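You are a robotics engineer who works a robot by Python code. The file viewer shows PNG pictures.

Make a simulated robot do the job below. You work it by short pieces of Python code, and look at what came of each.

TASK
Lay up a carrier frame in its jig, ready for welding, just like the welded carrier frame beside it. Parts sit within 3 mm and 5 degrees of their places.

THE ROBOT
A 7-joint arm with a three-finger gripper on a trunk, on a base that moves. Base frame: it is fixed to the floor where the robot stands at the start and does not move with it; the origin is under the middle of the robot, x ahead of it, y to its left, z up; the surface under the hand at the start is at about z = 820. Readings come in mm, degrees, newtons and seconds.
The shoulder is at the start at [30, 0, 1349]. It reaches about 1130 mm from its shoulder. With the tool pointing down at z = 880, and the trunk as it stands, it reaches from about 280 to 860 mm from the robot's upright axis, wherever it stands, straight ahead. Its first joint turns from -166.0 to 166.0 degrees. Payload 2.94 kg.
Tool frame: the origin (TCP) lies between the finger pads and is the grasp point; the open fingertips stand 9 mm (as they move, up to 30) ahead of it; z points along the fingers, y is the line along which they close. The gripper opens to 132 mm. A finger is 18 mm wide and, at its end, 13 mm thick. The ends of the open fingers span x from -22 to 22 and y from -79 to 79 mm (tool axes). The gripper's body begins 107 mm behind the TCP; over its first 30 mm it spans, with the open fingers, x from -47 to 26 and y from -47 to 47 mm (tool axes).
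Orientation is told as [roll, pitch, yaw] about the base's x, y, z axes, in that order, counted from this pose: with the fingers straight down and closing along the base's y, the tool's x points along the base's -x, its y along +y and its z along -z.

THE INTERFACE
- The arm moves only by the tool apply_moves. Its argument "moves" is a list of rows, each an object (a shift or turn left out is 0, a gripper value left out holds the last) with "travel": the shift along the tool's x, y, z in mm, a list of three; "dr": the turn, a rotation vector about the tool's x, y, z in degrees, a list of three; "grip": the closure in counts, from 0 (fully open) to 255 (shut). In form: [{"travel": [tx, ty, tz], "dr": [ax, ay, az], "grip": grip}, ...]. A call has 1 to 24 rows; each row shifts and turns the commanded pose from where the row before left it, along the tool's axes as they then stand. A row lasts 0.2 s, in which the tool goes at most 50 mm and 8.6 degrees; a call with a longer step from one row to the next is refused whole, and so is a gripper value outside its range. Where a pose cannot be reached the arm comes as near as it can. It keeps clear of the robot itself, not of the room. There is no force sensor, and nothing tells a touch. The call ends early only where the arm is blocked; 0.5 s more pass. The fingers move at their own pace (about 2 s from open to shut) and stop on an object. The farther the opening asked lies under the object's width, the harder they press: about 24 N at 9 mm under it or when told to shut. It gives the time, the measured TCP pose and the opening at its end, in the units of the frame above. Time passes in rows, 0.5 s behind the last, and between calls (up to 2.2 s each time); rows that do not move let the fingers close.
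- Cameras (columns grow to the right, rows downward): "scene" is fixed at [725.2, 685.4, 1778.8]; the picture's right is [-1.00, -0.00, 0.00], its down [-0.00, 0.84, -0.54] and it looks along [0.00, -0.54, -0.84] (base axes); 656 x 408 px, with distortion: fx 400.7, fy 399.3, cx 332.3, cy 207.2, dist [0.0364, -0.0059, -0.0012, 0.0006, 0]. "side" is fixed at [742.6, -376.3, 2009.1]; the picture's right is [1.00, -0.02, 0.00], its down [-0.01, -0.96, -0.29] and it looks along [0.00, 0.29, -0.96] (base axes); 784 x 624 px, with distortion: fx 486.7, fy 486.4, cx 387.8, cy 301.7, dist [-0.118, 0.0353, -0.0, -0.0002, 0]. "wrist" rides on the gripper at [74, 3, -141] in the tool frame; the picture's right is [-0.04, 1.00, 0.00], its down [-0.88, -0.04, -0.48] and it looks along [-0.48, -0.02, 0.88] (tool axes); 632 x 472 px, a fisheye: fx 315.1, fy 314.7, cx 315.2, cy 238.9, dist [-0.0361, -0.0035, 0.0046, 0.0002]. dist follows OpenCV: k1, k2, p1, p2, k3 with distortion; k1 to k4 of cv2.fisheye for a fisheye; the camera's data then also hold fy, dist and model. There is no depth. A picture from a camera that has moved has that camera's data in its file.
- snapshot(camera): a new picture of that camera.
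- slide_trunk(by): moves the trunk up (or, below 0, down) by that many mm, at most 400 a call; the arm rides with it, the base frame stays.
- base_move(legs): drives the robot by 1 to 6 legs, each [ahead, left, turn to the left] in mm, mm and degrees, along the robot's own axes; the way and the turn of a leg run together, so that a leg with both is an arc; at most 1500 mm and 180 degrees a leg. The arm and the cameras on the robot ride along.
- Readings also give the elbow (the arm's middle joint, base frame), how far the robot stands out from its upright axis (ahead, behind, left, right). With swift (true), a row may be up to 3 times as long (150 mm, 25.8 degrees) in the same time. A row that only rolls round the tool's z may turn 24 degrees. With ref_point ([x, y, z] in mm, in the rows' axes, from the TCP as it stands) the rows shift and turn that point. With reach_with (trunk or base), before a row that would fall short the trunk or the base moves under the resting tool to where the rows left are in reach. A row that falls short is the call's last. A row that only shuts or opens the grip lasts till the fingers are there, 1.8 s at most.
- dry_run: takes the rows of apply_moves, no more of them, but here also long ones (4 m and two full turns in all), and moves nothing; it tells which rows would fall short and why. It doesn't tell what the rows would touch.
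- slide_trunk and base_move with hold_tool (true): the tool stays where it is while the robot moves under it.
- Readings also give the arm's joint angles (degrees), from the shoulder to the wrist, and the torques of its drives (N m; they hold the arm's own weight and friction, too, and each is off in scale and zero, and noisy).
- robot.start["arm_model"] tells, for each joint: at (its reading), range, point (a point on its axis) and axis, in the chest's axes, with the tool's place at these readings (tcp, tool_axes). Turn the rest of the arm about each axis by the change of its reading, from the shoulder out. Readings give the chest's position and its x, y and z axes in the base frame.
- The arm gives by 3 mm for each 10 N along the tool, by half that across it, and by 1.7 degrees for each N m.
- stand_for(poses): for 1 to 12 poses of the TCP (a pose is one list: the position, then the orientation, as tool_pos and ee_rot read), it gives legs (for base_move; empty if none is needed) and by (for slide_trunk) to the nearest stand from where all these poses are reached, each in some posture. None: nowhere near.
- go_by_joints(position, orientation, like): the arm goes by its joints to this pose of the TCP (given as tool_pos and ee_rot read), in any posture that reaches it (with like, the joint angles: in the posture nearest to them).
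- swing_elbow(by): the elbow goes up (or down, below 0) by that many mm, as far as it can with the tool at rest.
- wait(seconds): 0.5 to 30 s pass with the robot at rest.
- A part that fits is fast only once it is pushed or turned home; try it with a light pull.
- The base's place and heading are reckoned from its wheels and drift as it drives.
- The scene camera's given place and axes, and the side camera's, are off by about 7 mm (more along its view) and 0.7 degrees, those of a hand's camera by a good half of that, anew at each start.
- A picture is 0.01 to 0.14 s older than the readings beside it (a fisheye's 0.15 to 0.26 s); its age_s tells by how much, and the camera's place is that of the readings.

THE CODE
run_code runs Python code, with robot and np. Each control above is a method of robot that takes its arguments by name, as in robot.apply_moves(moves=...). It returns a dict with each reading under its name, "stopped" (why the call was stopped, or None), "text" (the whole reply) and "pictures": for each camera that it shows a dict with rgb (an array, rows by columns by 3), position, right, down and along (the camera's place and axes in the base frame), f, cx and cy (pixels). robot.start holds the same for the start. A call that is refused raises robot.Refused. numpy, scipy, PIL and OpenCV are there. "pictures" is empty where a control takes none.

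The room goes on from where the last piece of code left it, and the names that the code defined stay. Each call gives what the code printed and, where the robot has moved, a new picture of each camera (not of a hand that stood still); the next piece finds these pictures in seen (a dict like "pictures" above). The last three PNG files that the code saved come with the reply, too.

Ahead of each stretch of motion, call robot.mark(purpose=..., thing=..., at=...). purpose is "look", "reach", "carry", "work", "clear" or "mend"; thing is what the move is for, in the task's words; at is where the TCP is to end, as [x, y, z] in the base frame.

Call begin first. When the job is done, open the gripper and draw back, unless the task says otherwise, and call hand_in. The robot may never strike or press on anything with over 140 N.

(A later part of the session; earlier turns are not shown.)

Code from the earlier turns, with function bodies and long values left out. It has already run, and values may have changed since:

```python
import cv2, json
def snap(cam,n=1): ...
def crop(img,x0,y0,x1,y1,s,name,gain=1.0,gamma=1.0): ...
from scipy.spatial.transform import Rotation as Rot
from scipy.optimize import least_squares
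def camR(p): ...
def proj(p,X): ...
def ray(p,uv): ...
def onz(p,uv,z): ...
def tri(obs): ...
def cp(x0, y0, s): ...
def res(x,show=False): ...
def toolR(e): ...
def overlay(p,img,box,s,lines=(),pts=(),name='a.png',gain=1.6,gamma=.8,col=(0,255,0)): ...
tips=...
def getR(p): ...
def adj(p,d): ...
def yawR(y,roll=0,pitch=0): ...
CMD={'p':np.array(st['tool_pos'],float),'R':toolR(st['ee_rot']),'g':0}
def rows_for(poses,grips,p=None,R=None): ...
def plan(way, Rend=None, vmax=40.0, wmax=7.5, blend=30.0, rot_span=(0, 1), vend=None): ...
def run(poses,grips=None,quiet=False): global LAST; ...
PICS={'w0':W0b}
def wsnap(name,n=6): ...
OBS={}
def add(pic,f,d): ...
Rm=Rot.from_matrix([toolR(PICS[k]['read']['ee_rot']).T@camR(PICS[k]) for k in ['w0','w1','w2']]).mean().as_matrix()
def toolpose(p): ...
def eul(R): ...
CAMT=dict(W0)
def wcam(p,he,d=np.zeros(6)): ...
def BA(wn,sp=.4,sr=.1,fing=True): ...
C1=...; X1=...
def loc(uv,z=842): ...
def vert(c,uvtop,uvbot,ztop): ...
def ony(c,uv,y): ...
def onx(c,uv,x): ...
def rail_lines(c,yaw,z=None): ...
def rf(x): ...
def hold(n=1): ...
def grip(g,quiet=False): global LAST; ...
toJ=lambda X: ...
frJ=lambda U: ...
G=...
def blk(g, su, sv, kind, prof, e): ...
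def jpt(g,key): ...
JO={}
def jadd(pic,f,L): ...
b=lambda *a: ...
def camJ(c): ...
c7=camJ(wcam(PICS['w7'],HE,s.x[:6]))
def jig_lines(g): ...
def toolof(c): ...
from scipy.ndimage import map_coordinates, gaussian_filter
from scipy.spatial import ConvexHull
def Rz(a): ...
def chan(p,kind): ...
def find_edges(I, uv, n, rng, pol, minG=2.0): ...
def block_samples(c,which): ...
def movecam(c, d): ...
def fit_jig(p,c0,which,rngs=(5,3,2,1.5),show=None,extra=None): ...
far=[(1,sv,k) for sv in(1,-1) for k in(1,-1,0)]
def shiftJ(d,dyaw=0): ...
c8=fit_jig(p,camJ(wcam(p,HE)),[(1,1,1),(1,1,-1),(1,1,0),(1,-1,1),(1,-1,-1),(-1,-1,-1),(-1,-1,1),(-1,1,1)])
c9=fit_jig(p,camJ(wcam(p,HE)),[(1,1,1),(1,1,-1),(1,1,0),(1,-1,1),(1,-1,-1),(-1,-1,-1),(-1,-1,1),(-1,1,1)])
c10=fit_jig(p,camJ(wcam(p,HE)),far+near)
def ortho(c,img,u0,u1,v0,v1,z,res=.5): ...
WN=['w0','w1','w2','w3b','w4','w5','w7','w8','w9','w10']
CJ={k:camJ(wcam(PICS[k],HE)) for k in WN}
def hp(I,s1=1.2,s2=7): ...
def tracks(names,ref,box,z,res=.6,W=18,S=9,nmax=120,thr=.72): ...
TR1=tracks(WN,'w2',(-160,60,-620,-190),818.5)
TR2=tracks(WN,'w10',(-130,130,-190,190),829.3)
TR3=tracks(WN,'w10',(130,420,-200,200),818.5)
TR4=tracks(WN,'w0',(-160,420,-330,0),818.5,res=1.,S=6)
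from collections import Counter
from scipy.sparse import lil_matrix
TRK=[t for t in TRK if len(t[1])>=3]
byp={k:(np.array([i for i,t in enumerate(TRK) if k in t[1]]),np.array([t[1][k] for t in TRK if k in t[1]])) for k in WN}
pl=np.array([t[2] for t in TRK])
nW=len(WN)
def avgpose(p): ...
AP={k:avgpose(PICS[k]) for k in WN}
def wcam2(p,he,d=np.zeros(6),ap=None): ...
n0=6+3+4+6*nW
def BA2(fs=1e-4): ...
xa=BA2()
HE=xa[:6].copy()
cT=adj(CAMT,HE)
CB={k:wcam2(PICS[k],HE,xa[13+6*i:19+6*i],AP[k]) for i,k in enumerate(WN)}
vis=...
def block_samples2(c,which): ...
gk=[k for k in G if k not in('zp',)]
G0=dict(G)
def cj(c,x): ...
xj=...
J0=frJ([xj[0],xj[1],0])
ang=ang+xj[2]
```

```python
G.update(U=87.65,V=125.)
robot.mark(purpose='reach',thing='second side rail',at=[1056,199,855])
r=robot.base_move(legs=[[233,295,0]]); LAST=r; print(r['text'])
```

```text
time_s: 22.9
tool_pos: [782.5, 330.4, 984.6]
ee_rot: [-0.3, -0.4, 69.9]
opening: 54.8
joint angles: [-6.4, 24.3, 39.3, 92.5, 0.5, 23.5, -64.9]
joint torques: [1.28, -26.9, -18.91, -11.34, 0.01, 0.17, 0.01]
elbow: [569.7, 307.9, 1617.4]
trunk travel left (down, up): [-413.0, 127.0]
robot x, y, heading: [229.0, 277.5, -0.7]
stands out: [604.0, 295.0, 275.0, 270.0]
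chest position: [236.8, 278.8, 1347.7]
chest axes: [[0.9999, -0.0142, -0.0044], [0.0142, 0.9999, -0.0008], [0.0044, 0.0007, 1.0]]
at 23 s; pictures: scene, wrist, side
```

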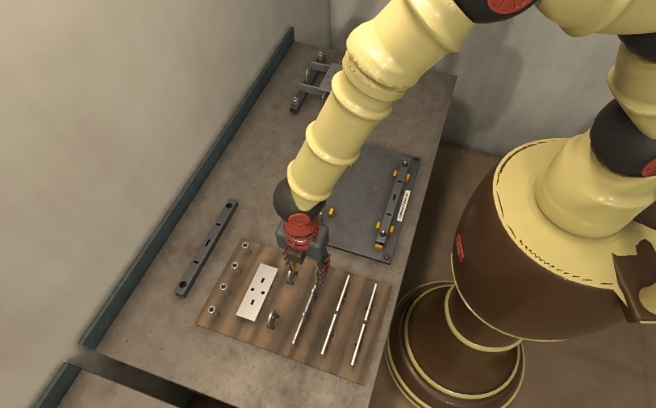

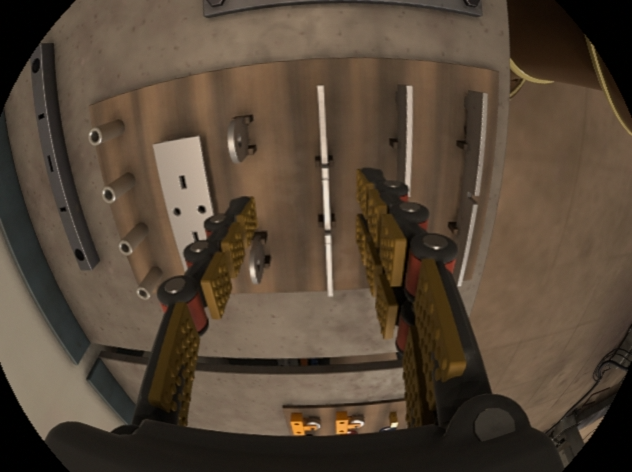

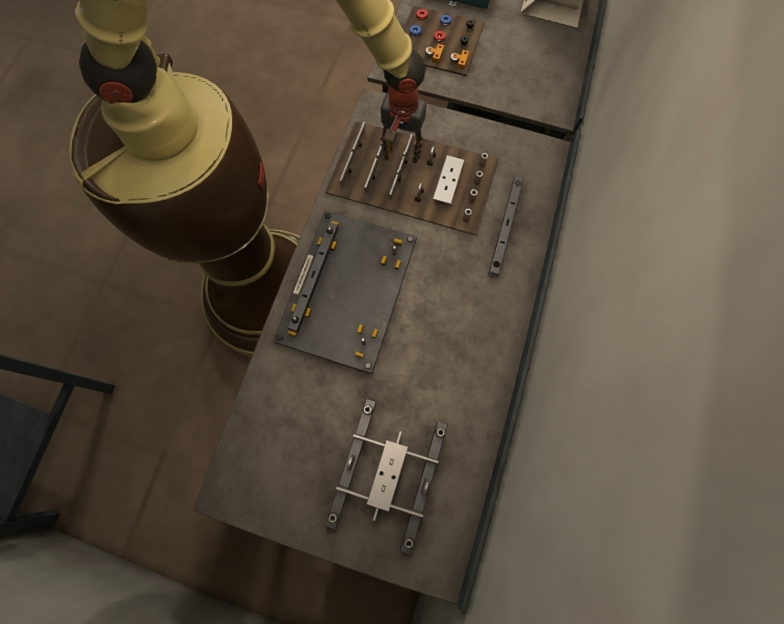

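```python
dth=-.82; CMD['p']=Rz(dth)@(CMD['p']-[-1.4,.4,0])+[229,277.5,0]; CMD['R']=Rz(dth)@CMD['R']; print(CMD['p'],eul(CMD['R']))
p=wsnap('w11',8); print(toolpose(p)[0],eul(toolpose(p)[1]))
overlay(wcam2(p,HE),p['avg'],(0,0,632,472),2,[],pts=[X1[k] for k in X1 if not k.startswith('rail1')],name='a.png');
crop(p['avg'],20,30,280,320,4,'b.png',1.6,.8)
crop(p['avg'],290,60,510,310,5,'c.png',1.5,.8)
```

```text
[783.74 328.9  980.53] [ 0.    0.   70.01]
[781.28 331.25 983.13] [-0.15 -0.17 70.02]
at 23 s; pictures: a.png, b.png, c.png
```

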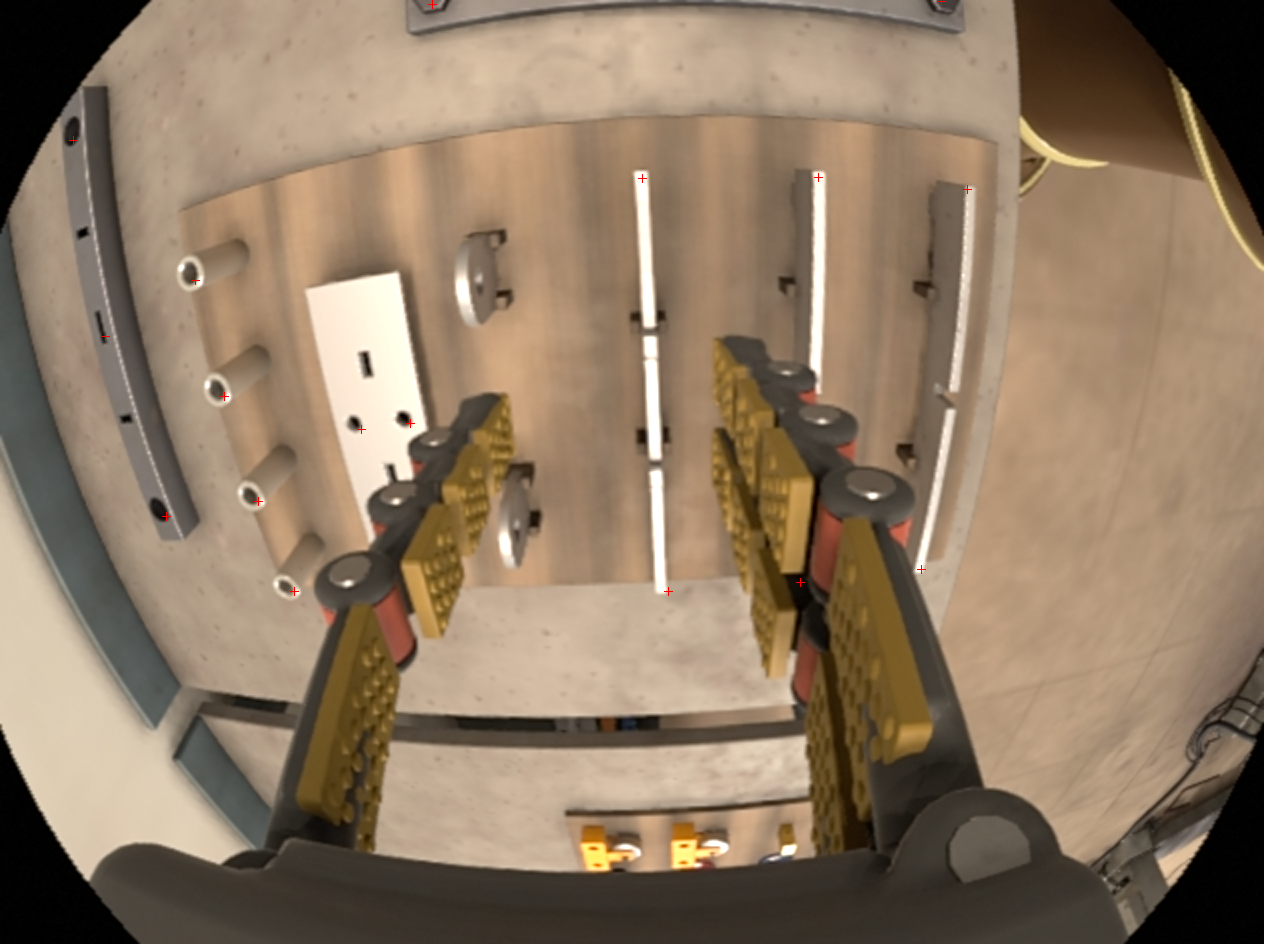

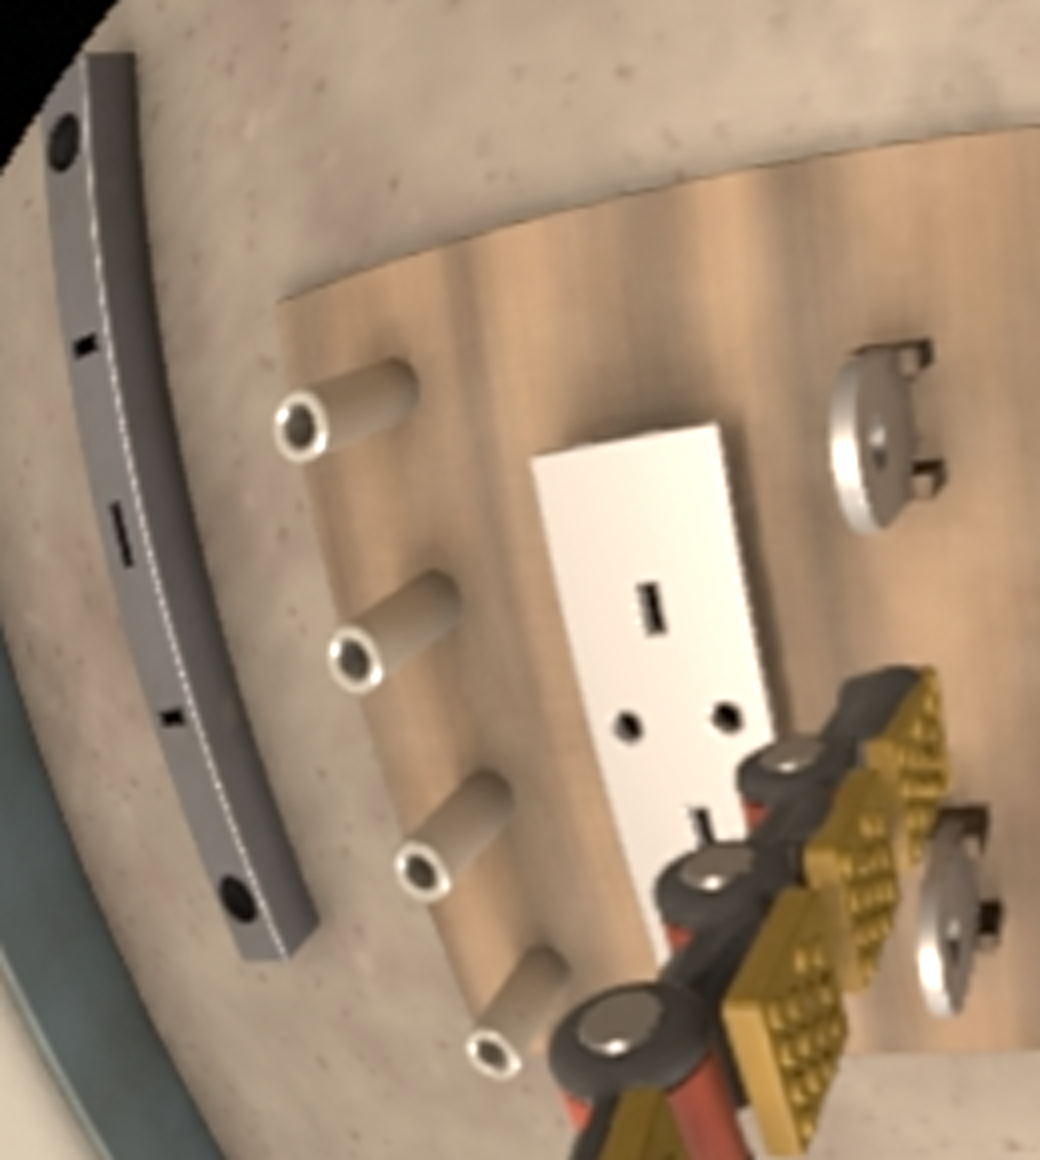

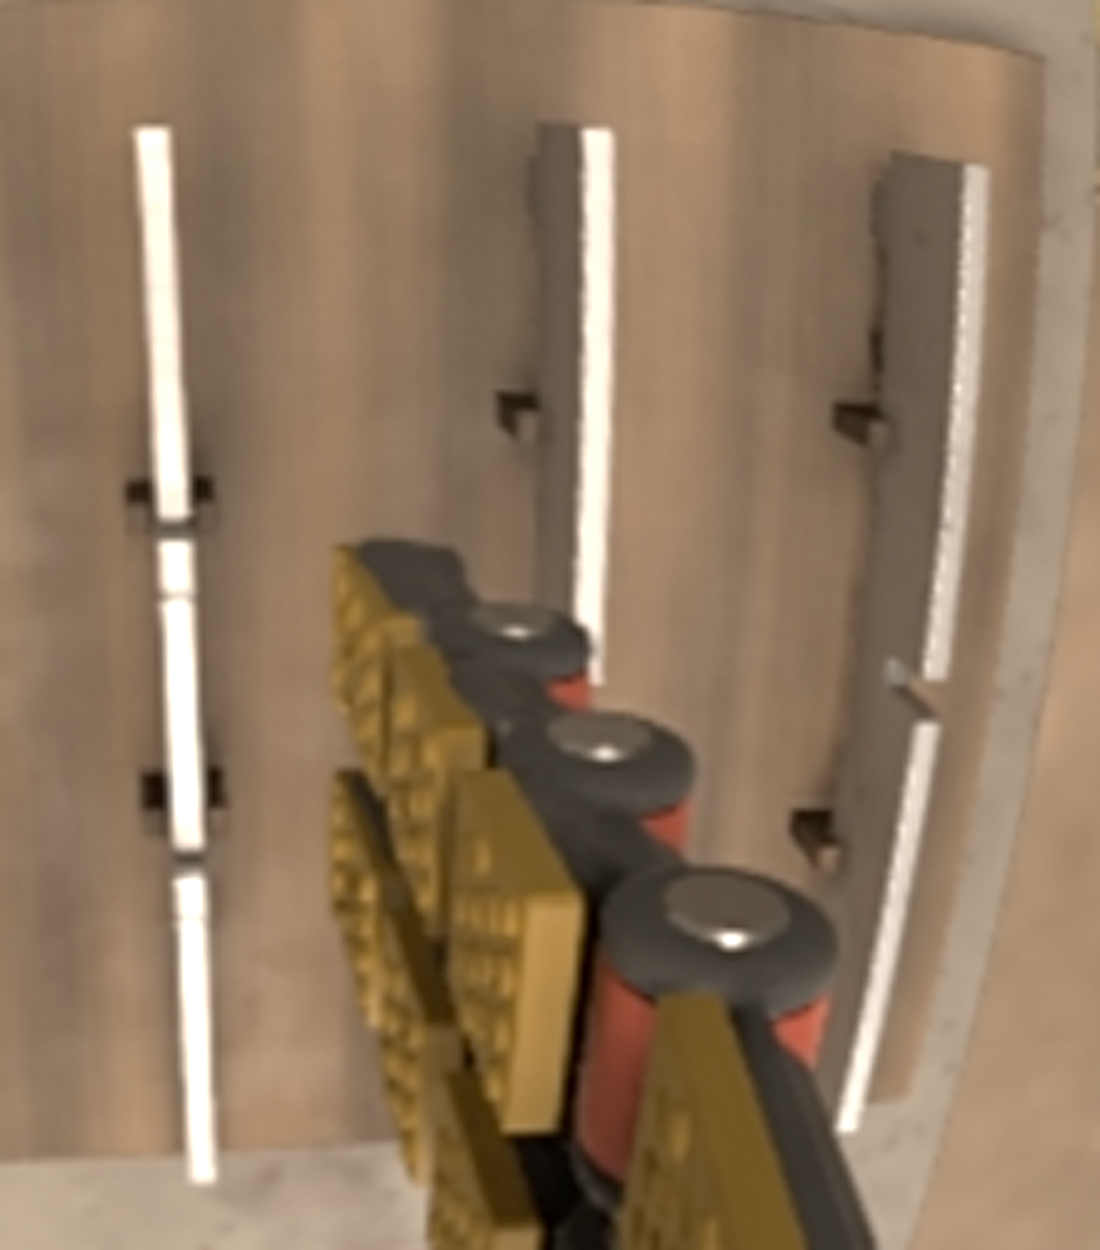

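```python
add('w11',cp(20,30,4),{'rail2 hole R':(63,141),'rail2 mid':(121,534),'rail2 hole L':(237,899),'bush1':(300,426),'bush2':(355,659),'bush3':(423,871),'bush4':(493,1054),'top hF':(627,726),'top hN':(727,717)})
c=wcam2(PICS['w11'],HE); ks=[k for (n,k) in OBS if n=='w11']
def f(x): return np.concatenate([proj(c,Rz(x[2])@(X1[k]-J0)+J0+[x[0],x[1],x[3]])-OBS[('w11',k)] for k in ks]+[[x[3]/2]])
s=least_squares(f,np.zeros(4)); print(s.x,np.abs(s.fun).max())
r2=Rz(s.x[2])@(X1['rail2 mid']-J0)+J0+[s.x[0],s.x[1],0]; d=X1['rail2 hole L']-X1['rail2 hole R']; y2=np.degrees(np.arctan2(d[1],d[0]))+s.x[2]; print(r2,y2)
DR=s.x.copy()
mid=CMD['p']*.48+np.r_[r2[:2],935]*.52
poses=plan([mid],yawR(70.6)); r=run(poses+[poses[-1]])
p=wsnap('w12',8); crop(p['avg'],0,0,632,472,2,'a.png',1.6,.8)
poses=plan([np.r_[r2[:2],935]-[25,-12,0],np.r_[r2[:2],905]],yawR(y2),blend=25); r=run(poses+[poses[-1]])
p=wsnap('w13',8); crop(p['avg'],0,0,632,472,2,'b.png',1.6,.8)
```

```text
[-2.92 -0.51 -0.76  1.18] 0.5984480029872543
[1056.41  193.54  841.97] 70.3874646562565
8 rows t 24.8 pos [923.2, 260.4, 959.3] rot [-0.1, -0.4, 70.6] open 54.8 err [-2.33  1.89  2.44] [ 0.34 -0.23 -0.  ] 
 joints [0.9, 42.3, 30.5, 70.8, 0.6, 35.9, -72.7] tq [1.46, -34.95, -21.32, -13.51, -0.02, 0.11, 0.08] base [228.8, 277.3, -0.7] chest [239.7, 279.1, 1347.4]
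8 rows t 27.3 pos [1056.4, 197.6, 909.9] rot [-0.1, -0.4, 70.6] open 54.8 err [-0.01  4.06  4.9 ] [ 0.34 -0.23  0.21] 
 joints [5.1, 70.1, 15.7, 41.4, 0.4, 52.2, -76.8] tq [1.96, -41.19, -24.21, -16.16, -0.02, 0.23, 0.04] base [228.8, 277.3, -0.7] chest [240.5, 278.4, 1347.2]
at 27 s; pictures: scene, wrist, side, a.png, b.png
```

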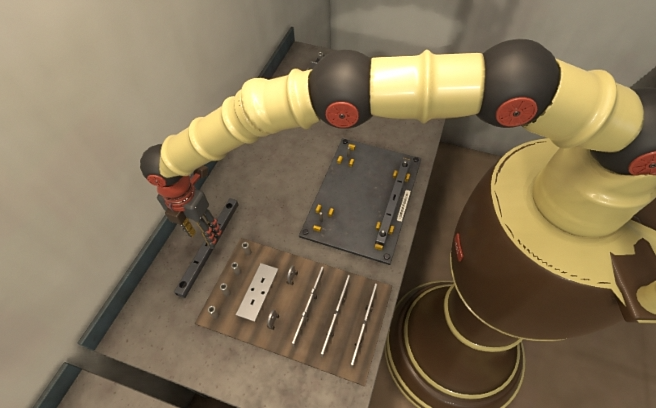

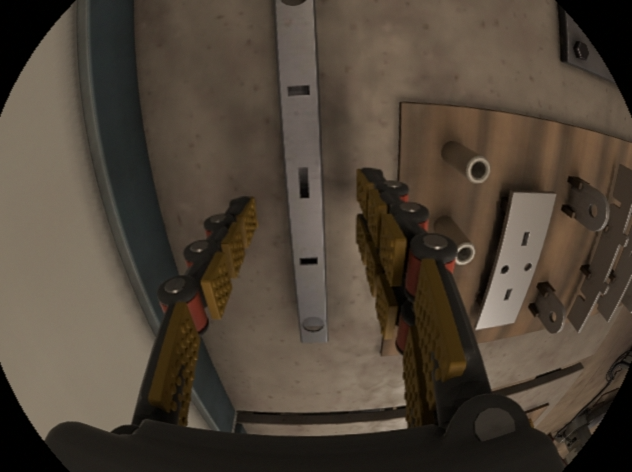

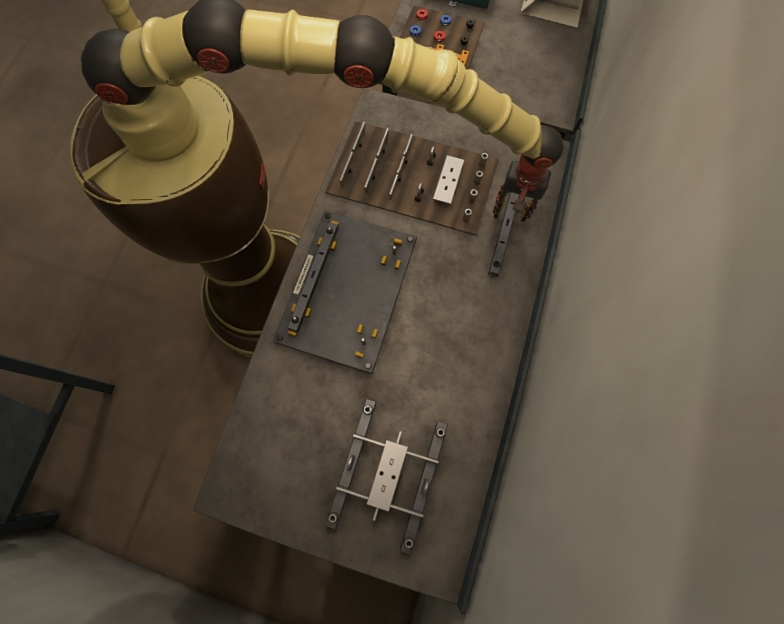

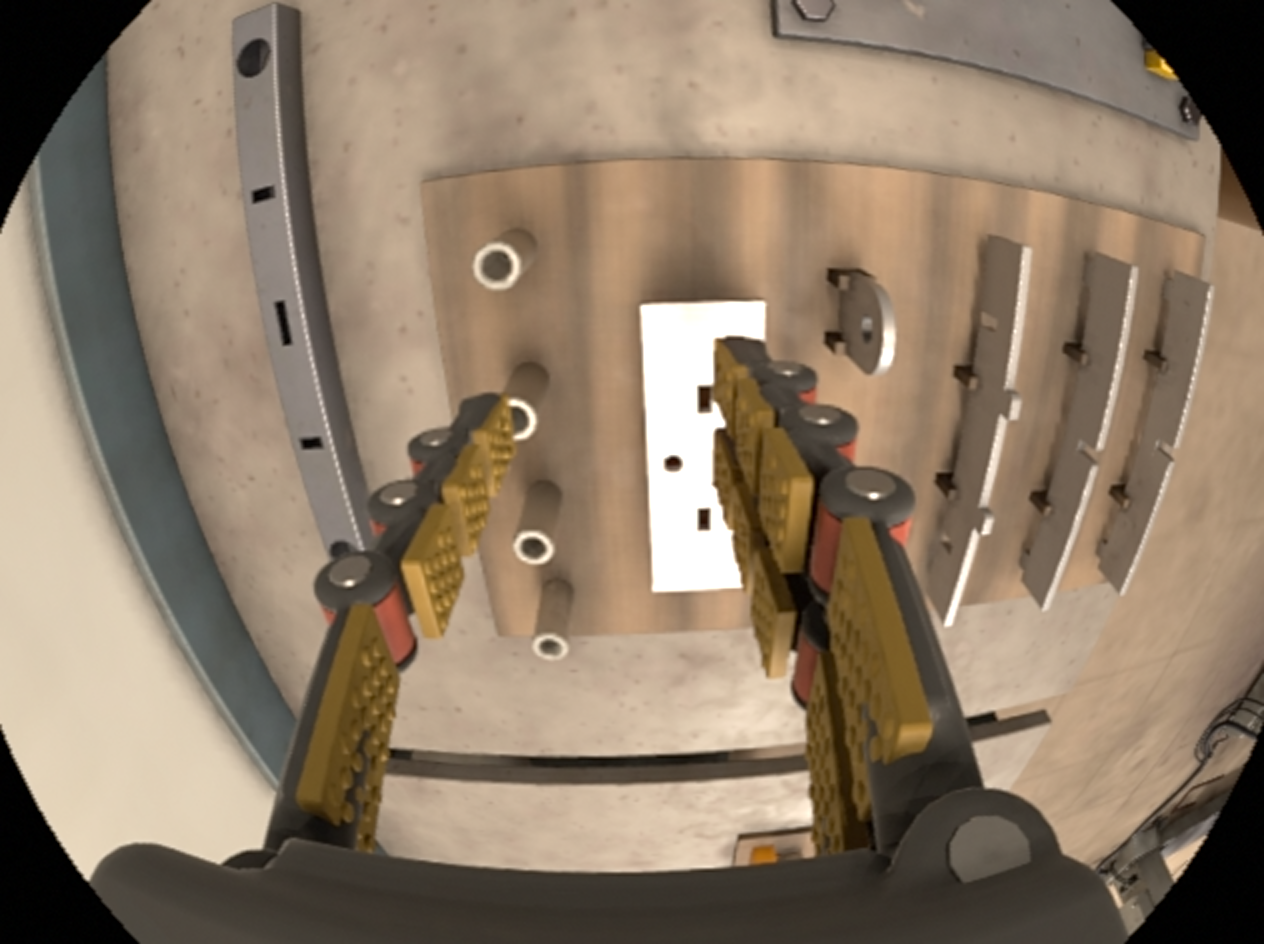

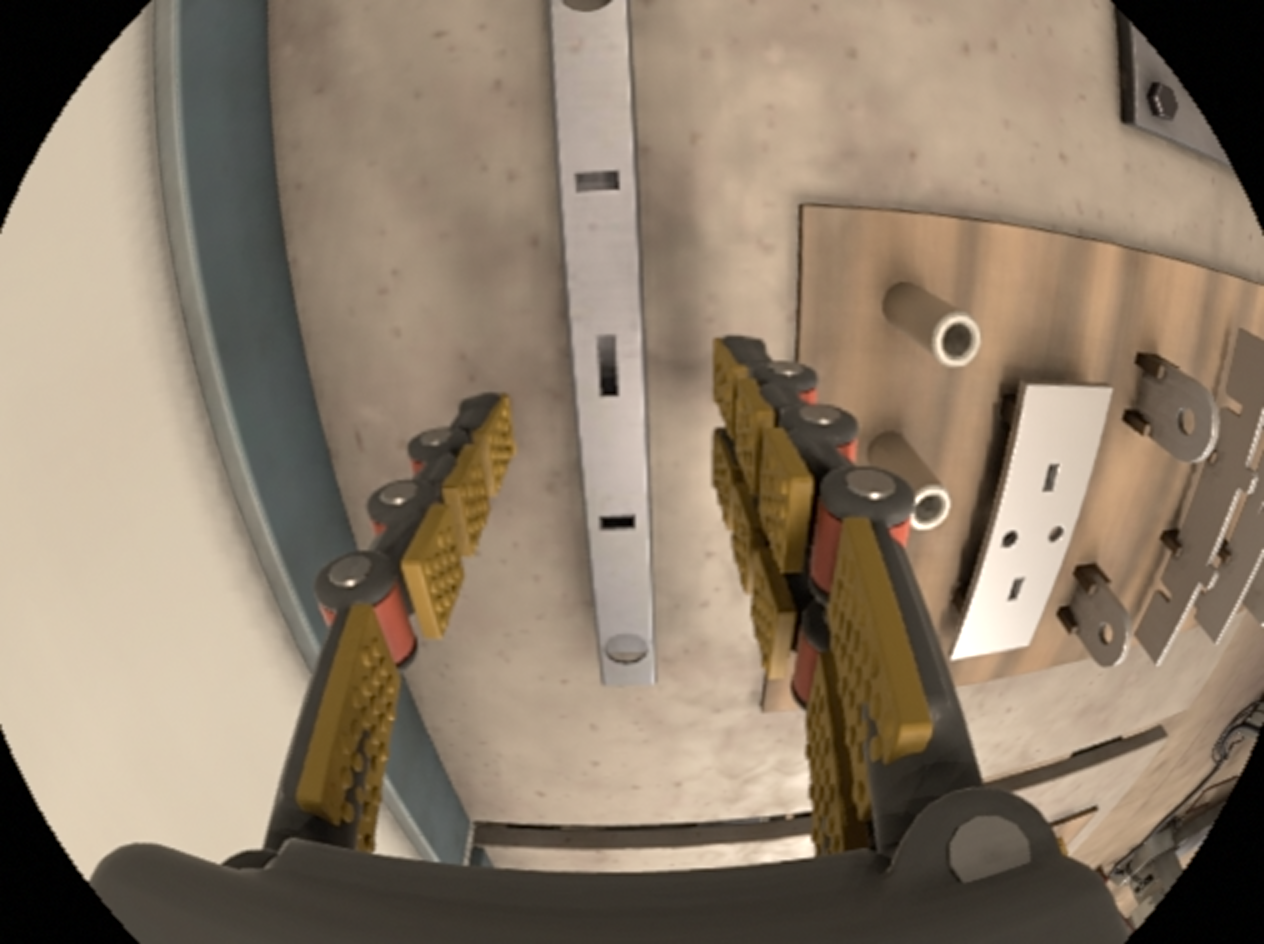

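```python
RD=dict(w=12.5,L=150.,sv=60.,sa=6.33,sb=2.86,ma=2.86,mb=10.25,hr=9.05)
def seg(a,b_,n,nrm):
    t=(np.arange(n)+.5)/n; return np.outer(1-t,a)+np.outer(t,b_),np.tile(nrm,(n,1))
def rect_s(u,v,a,b_,z=0,step=1.5):
    m=1.; na=max(2,int(2*(a-m)/step)); nb=max(2,int(2*(b_-m)/step))
    S=[seg([u-a+m,v+s_*b_,z],[u+a-m,v+s_*b_,z],na,[0,s_,0]) for s_ in(1,-1)]+[seg([u+s_*a,v-b_+m,z],[u+s_*a,v+b_-m,z],nb,[s_,0,0]) for s_ in(1,-1)]
    return np.concatenate([s_[0] for s_ in S]),np.concatenate([s_[1] for s_ in S]).astype(float)
def circ_s(u,v,r,z=0,n=24,a0=0,a1=360):
    t=np.radians(a0+(np.arange(n)+.5)/n*(a1-a0)); N=np.c_[np.cos(t),np.sin(t),0*t]; return N*r+[u,v,z],N
def cat(*S): return np.concatenate([s_[0] for s_ in S]),np.concatenate([s_[1] for s_ in S])
def rail_s(which='lmrLR'):
    D={'l':rect_s(0,60,RD['sa'],RD['sb']),'r':rect_s(0,-60,RD['sa'],RD['sb']),'m':rect_s(0,0,RD['ma'],RD['mb']),'L':circ_s(0,125,RD['hr']),'R':circ_s(0,-125,RD['hr'])}
    return cat(*[D[k] for k in which])
def img_normals(c,P,N):
    # image normal of an edge that lies in a plane; N outward 3D normal, tangent is N x z unless given
    a=proj(c,P); Tn=np.cross(N,[0,0,1.]); t=proj(c,P+.1*Tn)-a; n=np.c_[t[:,1],-t[:,0]]; n/=np.linalg.norm(n,axis=1,keepdims=True)
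    return a,n*np.sign(((proj(c,P+.1*N)-a)*n).sum(1))[:,None]
def pose6(x): return x[:3],Rot.from_euler('xyz',x[3:6],degrees=True).as_matrix()
def fit_obj(p,c,S,x0,sig,pol=1,rngs=(6,3,2,1.5),minG=3,name='',ch='g'):
    # S: samples in the object's frame; x0: pose (xyz, roll pitch yaw) in the frame of c
    I=chan(p,ch); x0=np.array(x0,float); x=x0.copy(); P0,N0=S
    for rng in rngs:
        t,R=pose6(x); a,n=img_normals(c,P0@R.T+t,N0@R.T); E,ok,g=find_edges(I,a,n,rng,pol,minG); w=np.clip(g[ok]/12,.3,1)
        def f(x):
            t,R=pose6(x); return np.r_[((proj(c,P0[ok]@R.T+t)-E[ok])*n[ok]).sum(1)*w/(.25*max(1,rng/2)),(x-x0)/sig]
        s=least_squares(f,x,loss='cauchy'); x=s.x
    print(name,'fit',x,'n',ok.sum(),'/',len(ok),'med px %.2f'%(np.median(np.abs(s.fun[:ok.sum()]))*.25))
    return x
# a level frame riding with the tool: u=-tool y, v=-tool x, up=-tool z
RH=np.array([[0,-1,0],[-1,0,0],[0,0,-1.]])
cH=dict(cT); cH['position']=RH@cT['position']; cH['R']=RH@cT['R']
def rail_lines(c,yaw,R=None):
    R=Rz(yaw-90) if R is None else R
    def rect(u,v,a,b,zz=0): return [(u-a,v-b,zz),(u+a,v-b,zz),(u+a,v+b,zz),(u-a,v+b,zz),(u-a,v-b,zz)]
    t=np.linspace(0,2*np.pi,17)
    L=[rect(0,0,12.5,150),rect(0,60,RD['sa'],RD['sb']),rect(0,-60,RD['sa'],RD['sb']),rect(0,0,RD['ma'],RD['mb'])]+[np.c_[9*np.cos(t),9*np.sin(t)+s*125,0*t] for s in(1,-1)]
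    return [np.array(l)@R.T+c for l in L]
p=PICS['w13']; x=fit_obj(p,cH,rail_s('lmrR'),[0,-1,-67,0,0,0],[5,5,5,.3,.3,1],name='rail')
overlay(cH,p['avg'],(220,0,400,360),3,rail_lines(x[:3],0,pose6(x)[1]),name='a.png');
def shiftH(d,dyaw=0): return CMD['p']+CMD['R']@RH.T@np.array(d,float),Rz(dyaw)@CMD['R']
print(shiftH(x[:3]-[0,0,-12],x[5])[0])
```

```text
rail fit [  2.    -2.68 -67.08   0.18   0.    -0.09] n 69 / 88 med px 0.17
[1057.39  190.35  849.92]
at 27 s; pictures: a.png
```

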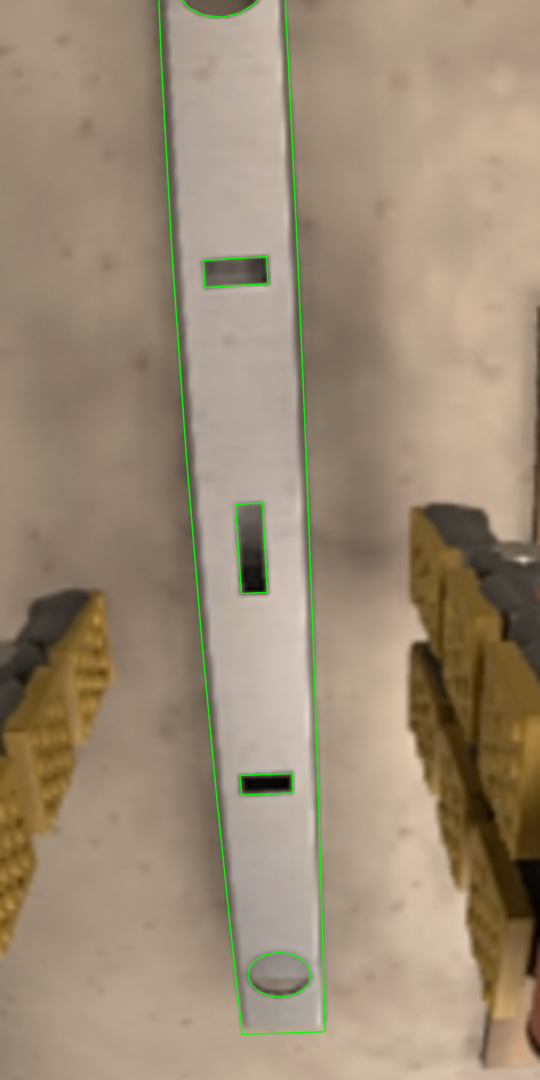

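```python
q,Q=shiftH(x[:3]-[0,0,-13],0)
poses=plan([q],Q,vmax=16); r=run(poses+[poses[-1]])
p=wsnap('w14'); x=fit_obj(p,cH,rail_s('lmr'),[0,0,-13,0,0,0],[5,5,5,.3,.3,1],name='rail')
overlay(cH,p['avg'],(220,0,400,400),2.5,rail_lines(x[:3],0,pose6(x)[1]),name='a.png');
if abs(x[0])<2.5 and abs(x[1])<4 and abs(x[2]+13)<3: grip(228)
```

```text
7 rows t 28.7 pos [1060.2, 192.8, 854.1] rot [0.0, -0.4, 70.6] open 54.8 err [2.81 2.45 3.18] [ 0.38 -0.13  0.21] 
 joints [5.4, 78.0, 13.7, 35.8, 0.5, 52.0, -77.1] tq [2.12, -43.34, -24.0, -16.07, 0.07, 0.03, 0.0] base [228.8, 277.3, -0.7] chest [240.8, 278.3, 1347.2]
rail fit [ -0.24   0.22 -12.98  -1.09  -0.    -0.14] n 64 / 64 med px 0.20
grip 228 t 30.1 open 24.8 [1058.4, 193.8, 854.9] [0.1, -0.2, 70.6] None
at 30 s; pictures: scene, wrist, side, a.png
```

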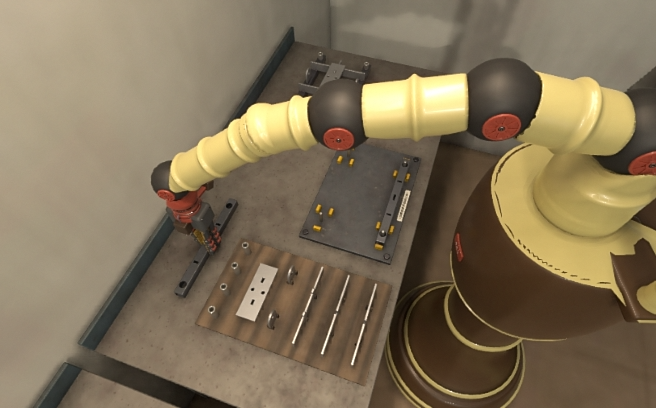

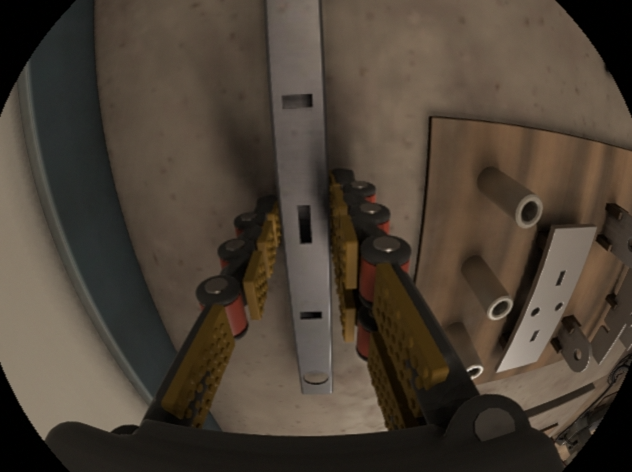

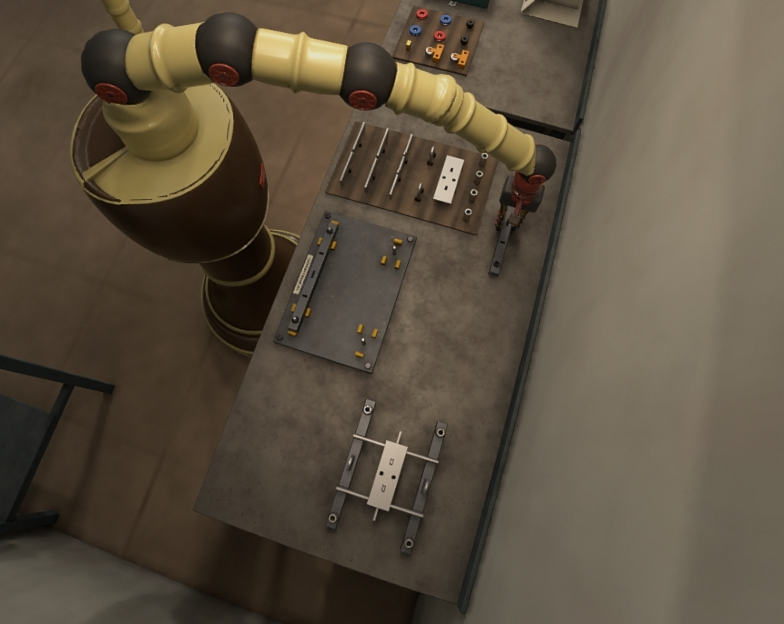

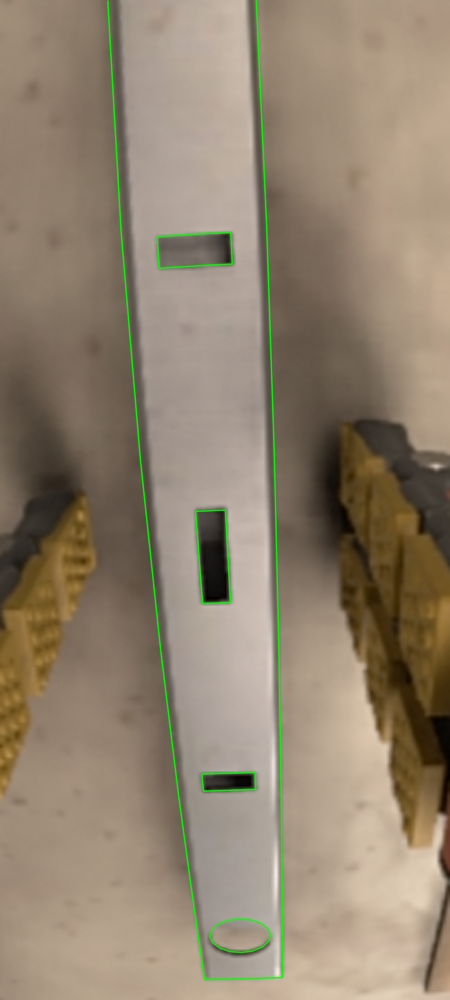

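```python
J0e0,ange0=J0.copy(),ang
J0=J0+[DR[0],DR[1],0]; ang=ang+DR[2]; Rj=Rz(ang)
tg=frJ([G['U'],0,0])
robot.mark(purpose='carry',thing='second side rail',at=[float(tg[0]),float(tg[1]),867.])
poses=plan([CMD['p']+[-4,-4,90],[tg[0]+30,tg[1]+15,940],[tg[0],tg[1]-2,915]],yawR(ang+90-.2),vmax=42,blend=45)
r=run(poses+[poses[-1]])
p=wsnap('w15'); c0=camJ(wcam2(p,HE))
c=fit_jig(p,c0,[(-1,-1,1),(-1,-1,-1),(-1,-1,0),(-1,1,1),(-1,1,-1),(1,-1,1),(1,-1,-1),(1,1,1)],rngs=(8,5,3,2,1.5))
x=fit_obj(p,cH,rail_s('lmrL'),[0,0,-13,0,0,0],[5,5,5,.2,.2,1],name='rail')
overlay(c,p['avg'],(0,0,632,472),2,jig_lines(G)+rail_lines(np.array([-G['U'],0,853.8]),90),name='a.png');
```

```text
15 rows t 34.2 pos [714.1, 2.1, 916.4] rot [0.1, -0.3, 70.1] open 24.8 err [-1.25  2.59  1.4 ] [ 0.32 -0.01  0.21] 
 joints [30.8, 32.2, 41.4, 86.4, 0.6, 19.9, -102.2] tq [1.82, -30.72, -20.28, -11.29, 0.05, 0.19, -0.03] base [228.8, 277.3, -0.7] chest [238.5, 276.0, 1348.1]
jig fit n 142 / 296 med px 0.18 d [-0.55 -1.11 -0.12 -0.11 -0.32 -0.54] tool [ 85.63  -1.22 916.19] [-0.24 -0.09 89.49]
rail fit [  0.01   0.62 -12.13  -0.07  -0.01  -0.13] n 88 / 88 med px 0.22
at 34 s; pictures: scene, wrist, side, a.png
```

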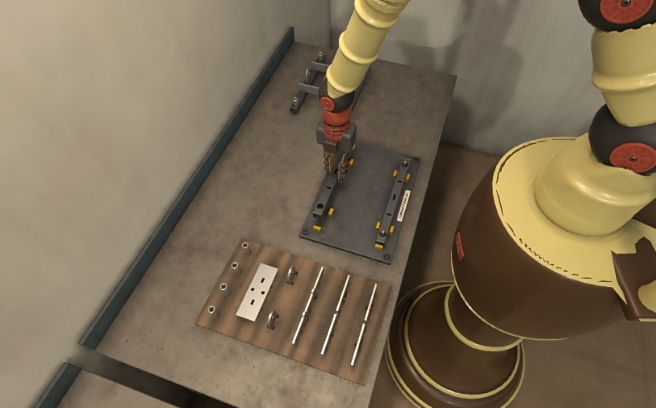

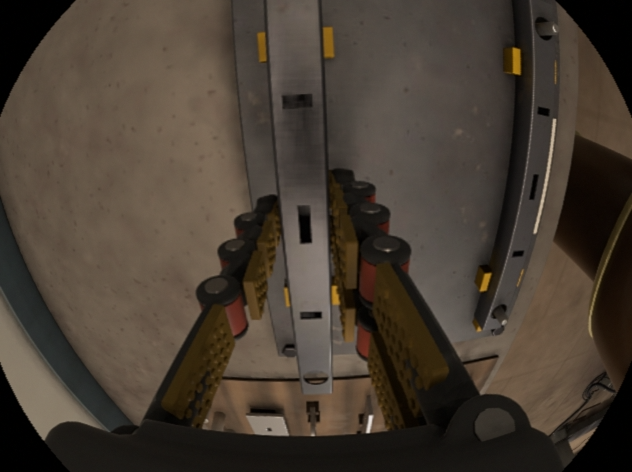

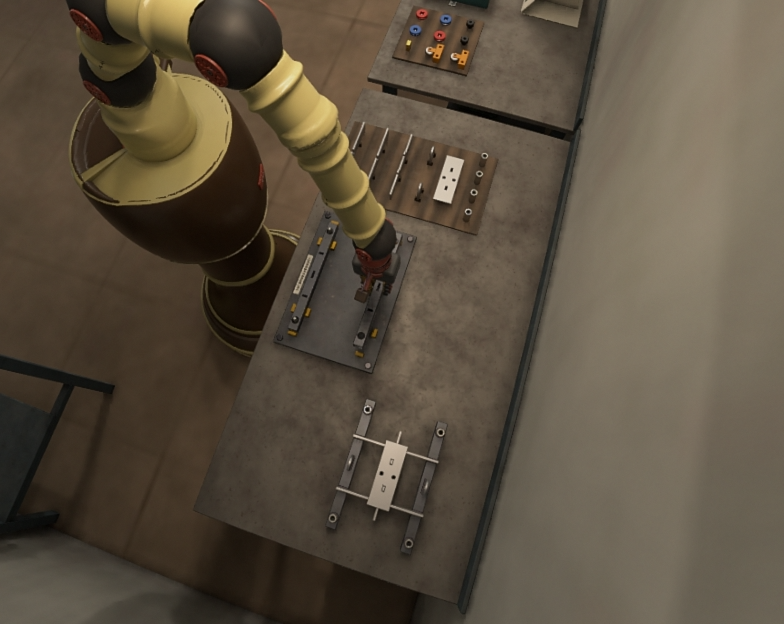

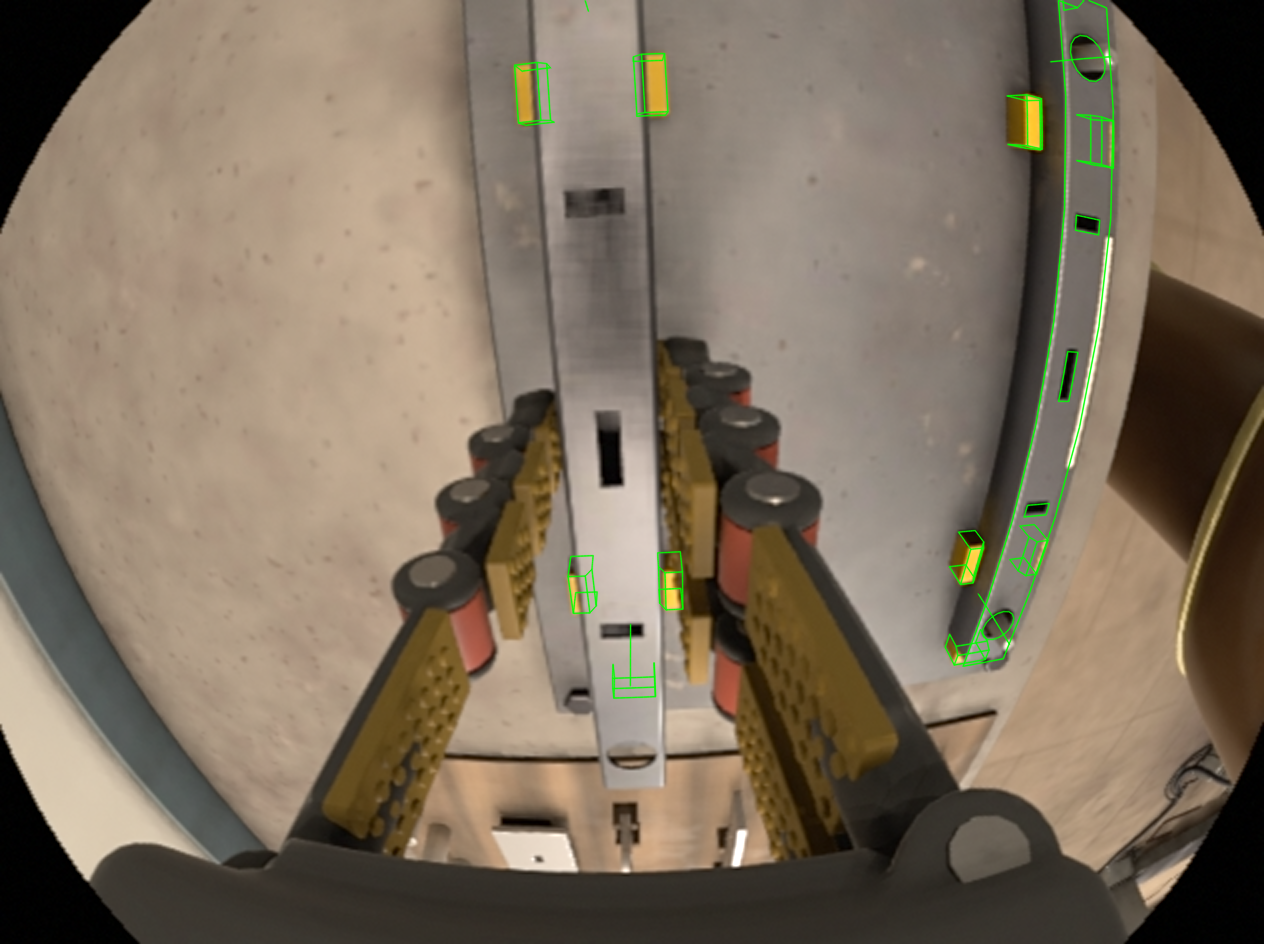

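```python
RAILH=x.copy()
def objJ(c,x):
    pt,Rt=toolof(c); t,R=pose6(x); Rh=Rt@RH.T
    return pt+Rh@t,Rot.from_matrix(Rh@R).as_euler('xyz',degrees=True)
e,o=objJ(c,RAILH); print(e,o)
q,Q=shiftJ([G['U']-e[0],-e[1],871-e[2]],-o[2])
poses=plan([q+[0,0,22],q],Q,vmax=12,blend=10); r=run(poses+[poses[-1]])
p=wsnap('w16'); c=fit_jig(p,camJ(wcam2(p,HE)),[(-1,-1,1),(-1,1,1),(1,-1,1),(1,-1,-1),(1,1,1),(1,1,-1)],rngs=(6,3,2,1.5))
e,o=objJ(c,RAILH); print(e,o)
overlay(c,p['avg'],(200,0,632,420),2.5,jig_lines(G)+rail_lines(np.array([-G['U'],0,853.8]),90),name='a.png');
```

```text
[ 85.69  -0.58 904.07] [ 0.03 -0.24 -0.63]
6 rows t 35.7 pos [717.1, 2.8, 882.8] rot [-0.2, -0.4, 70.7] open 24.8 err [-0.29  3.41  0.87] [ 0.31 -0.32  0.18] 
 joints [30.7, 36.0, 42.1, 83.8, 1.5, 17.7, -103.7] tq [2.07, -32.14, -19.71, -10.26, 0.06, 0.17, 0.01] base [228.8, 277.3, -0.7] chest [238.9, 276.0, 1348.1]
jig fit n 185 / 257 med px 0.14 d [ 0.   -0.19  0.2  -0.02 -0.2  -0.6 ] tool [ 88.12   1.34 883.36] [-0.39 -0.33 90.01]
[ 88.21   2.03 871.24] [ 0.27 -0.39 -0.12]
at 36 s; pictures: scene, wrist, side, a.png
```

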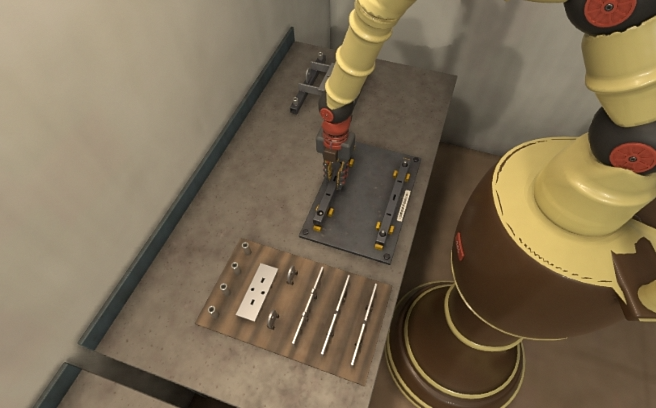

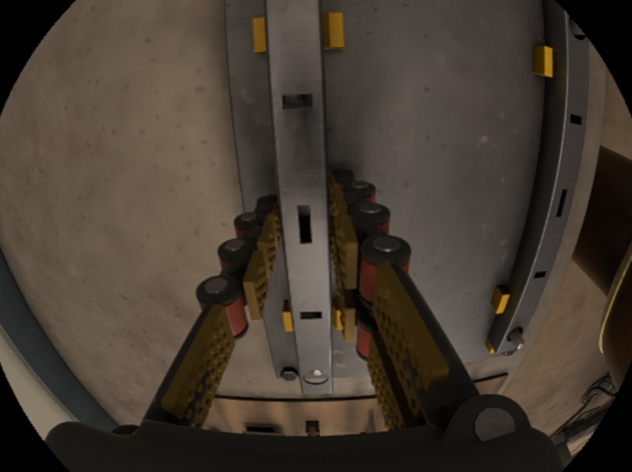

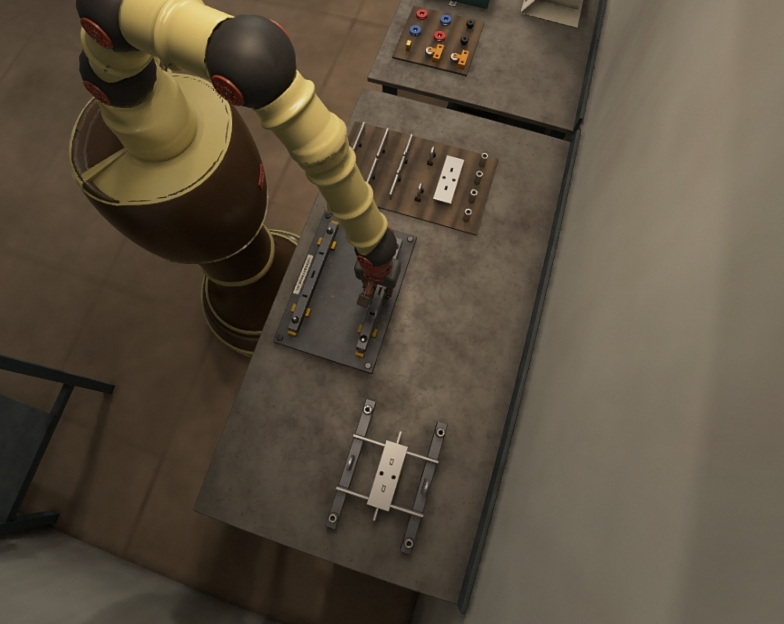

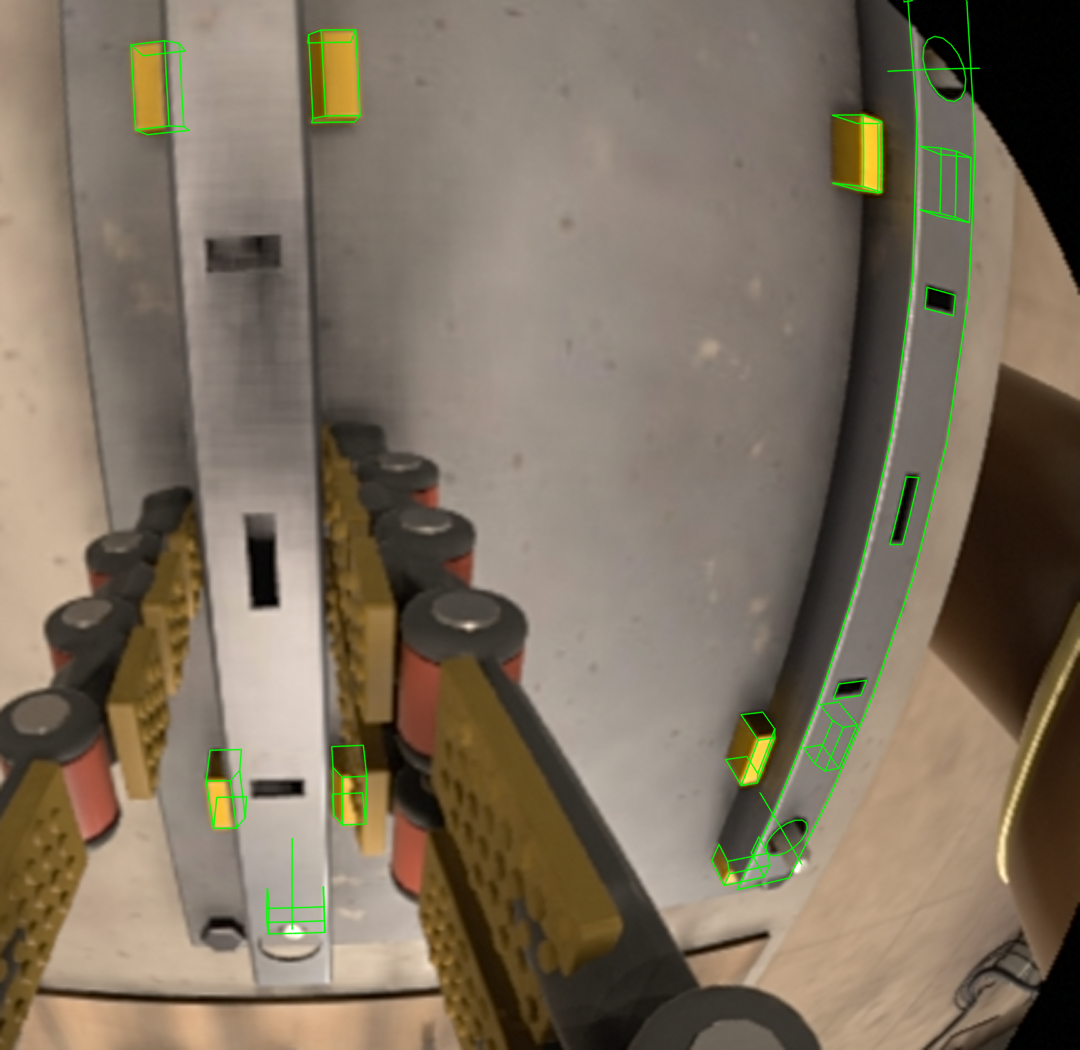

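```python
q,Q=shiftJ([G['U']-e[0],-e[1]*.9,853.5-e[2]],0.05)
poses=plan([q+[0,0,13],q],Q,vmax=6,blend=4); r=run(poses+[poses[-1]])
p=wsnap('w17'); c=fit_jig(p,camJ(wcam2(p,HE)),[(-1,-1,1),(-1,1,1),(1,-1,1),(1,-1,-1),(1,1,1),(1,1,-1)],rngs=(6,3,2,1.5))
e,o=objJ(c,RAILH); print(e,o)
overlay(c,p['avg'],(200,0,632,420),2.5,jig_lines(G)+rail_lines(np.array([-G['U'],0,853.8]),90)+rail_lines(np.array([G['U'],0,853.8]),90),name='a.png');
```

```text
6 rows t 36.9 pos [715.5, 0.7, 867.1] rot [-0.1, 0.2, 70.8] open 24.8 err [-0.74  2.84  2.9 ] [-0.22 -0.03  0.23] 
 joints [30.6, 38.1, 42.4, 82.4, -0.2, 16.7, -101.9] tq [0.22, -29.93, -18.67, -10.46, 0.3, -0.01, 0.02] base [228.8, 277.3, -0.7] chest [236.1, 274.6, 1348.7]
jig fit n 198 / 275 med px 0.22 d [ 0.69  1.07 -0.2   0.03 -0.19 -0.55] tool [ 87.98  -0.24 866.97] [-0.29  0.17 90.07]
[ 88.06   0.35 854.84] [-0.24 -0.3  -0.05]
at 37 s; pictures: scene, wrist, side, a.png
```

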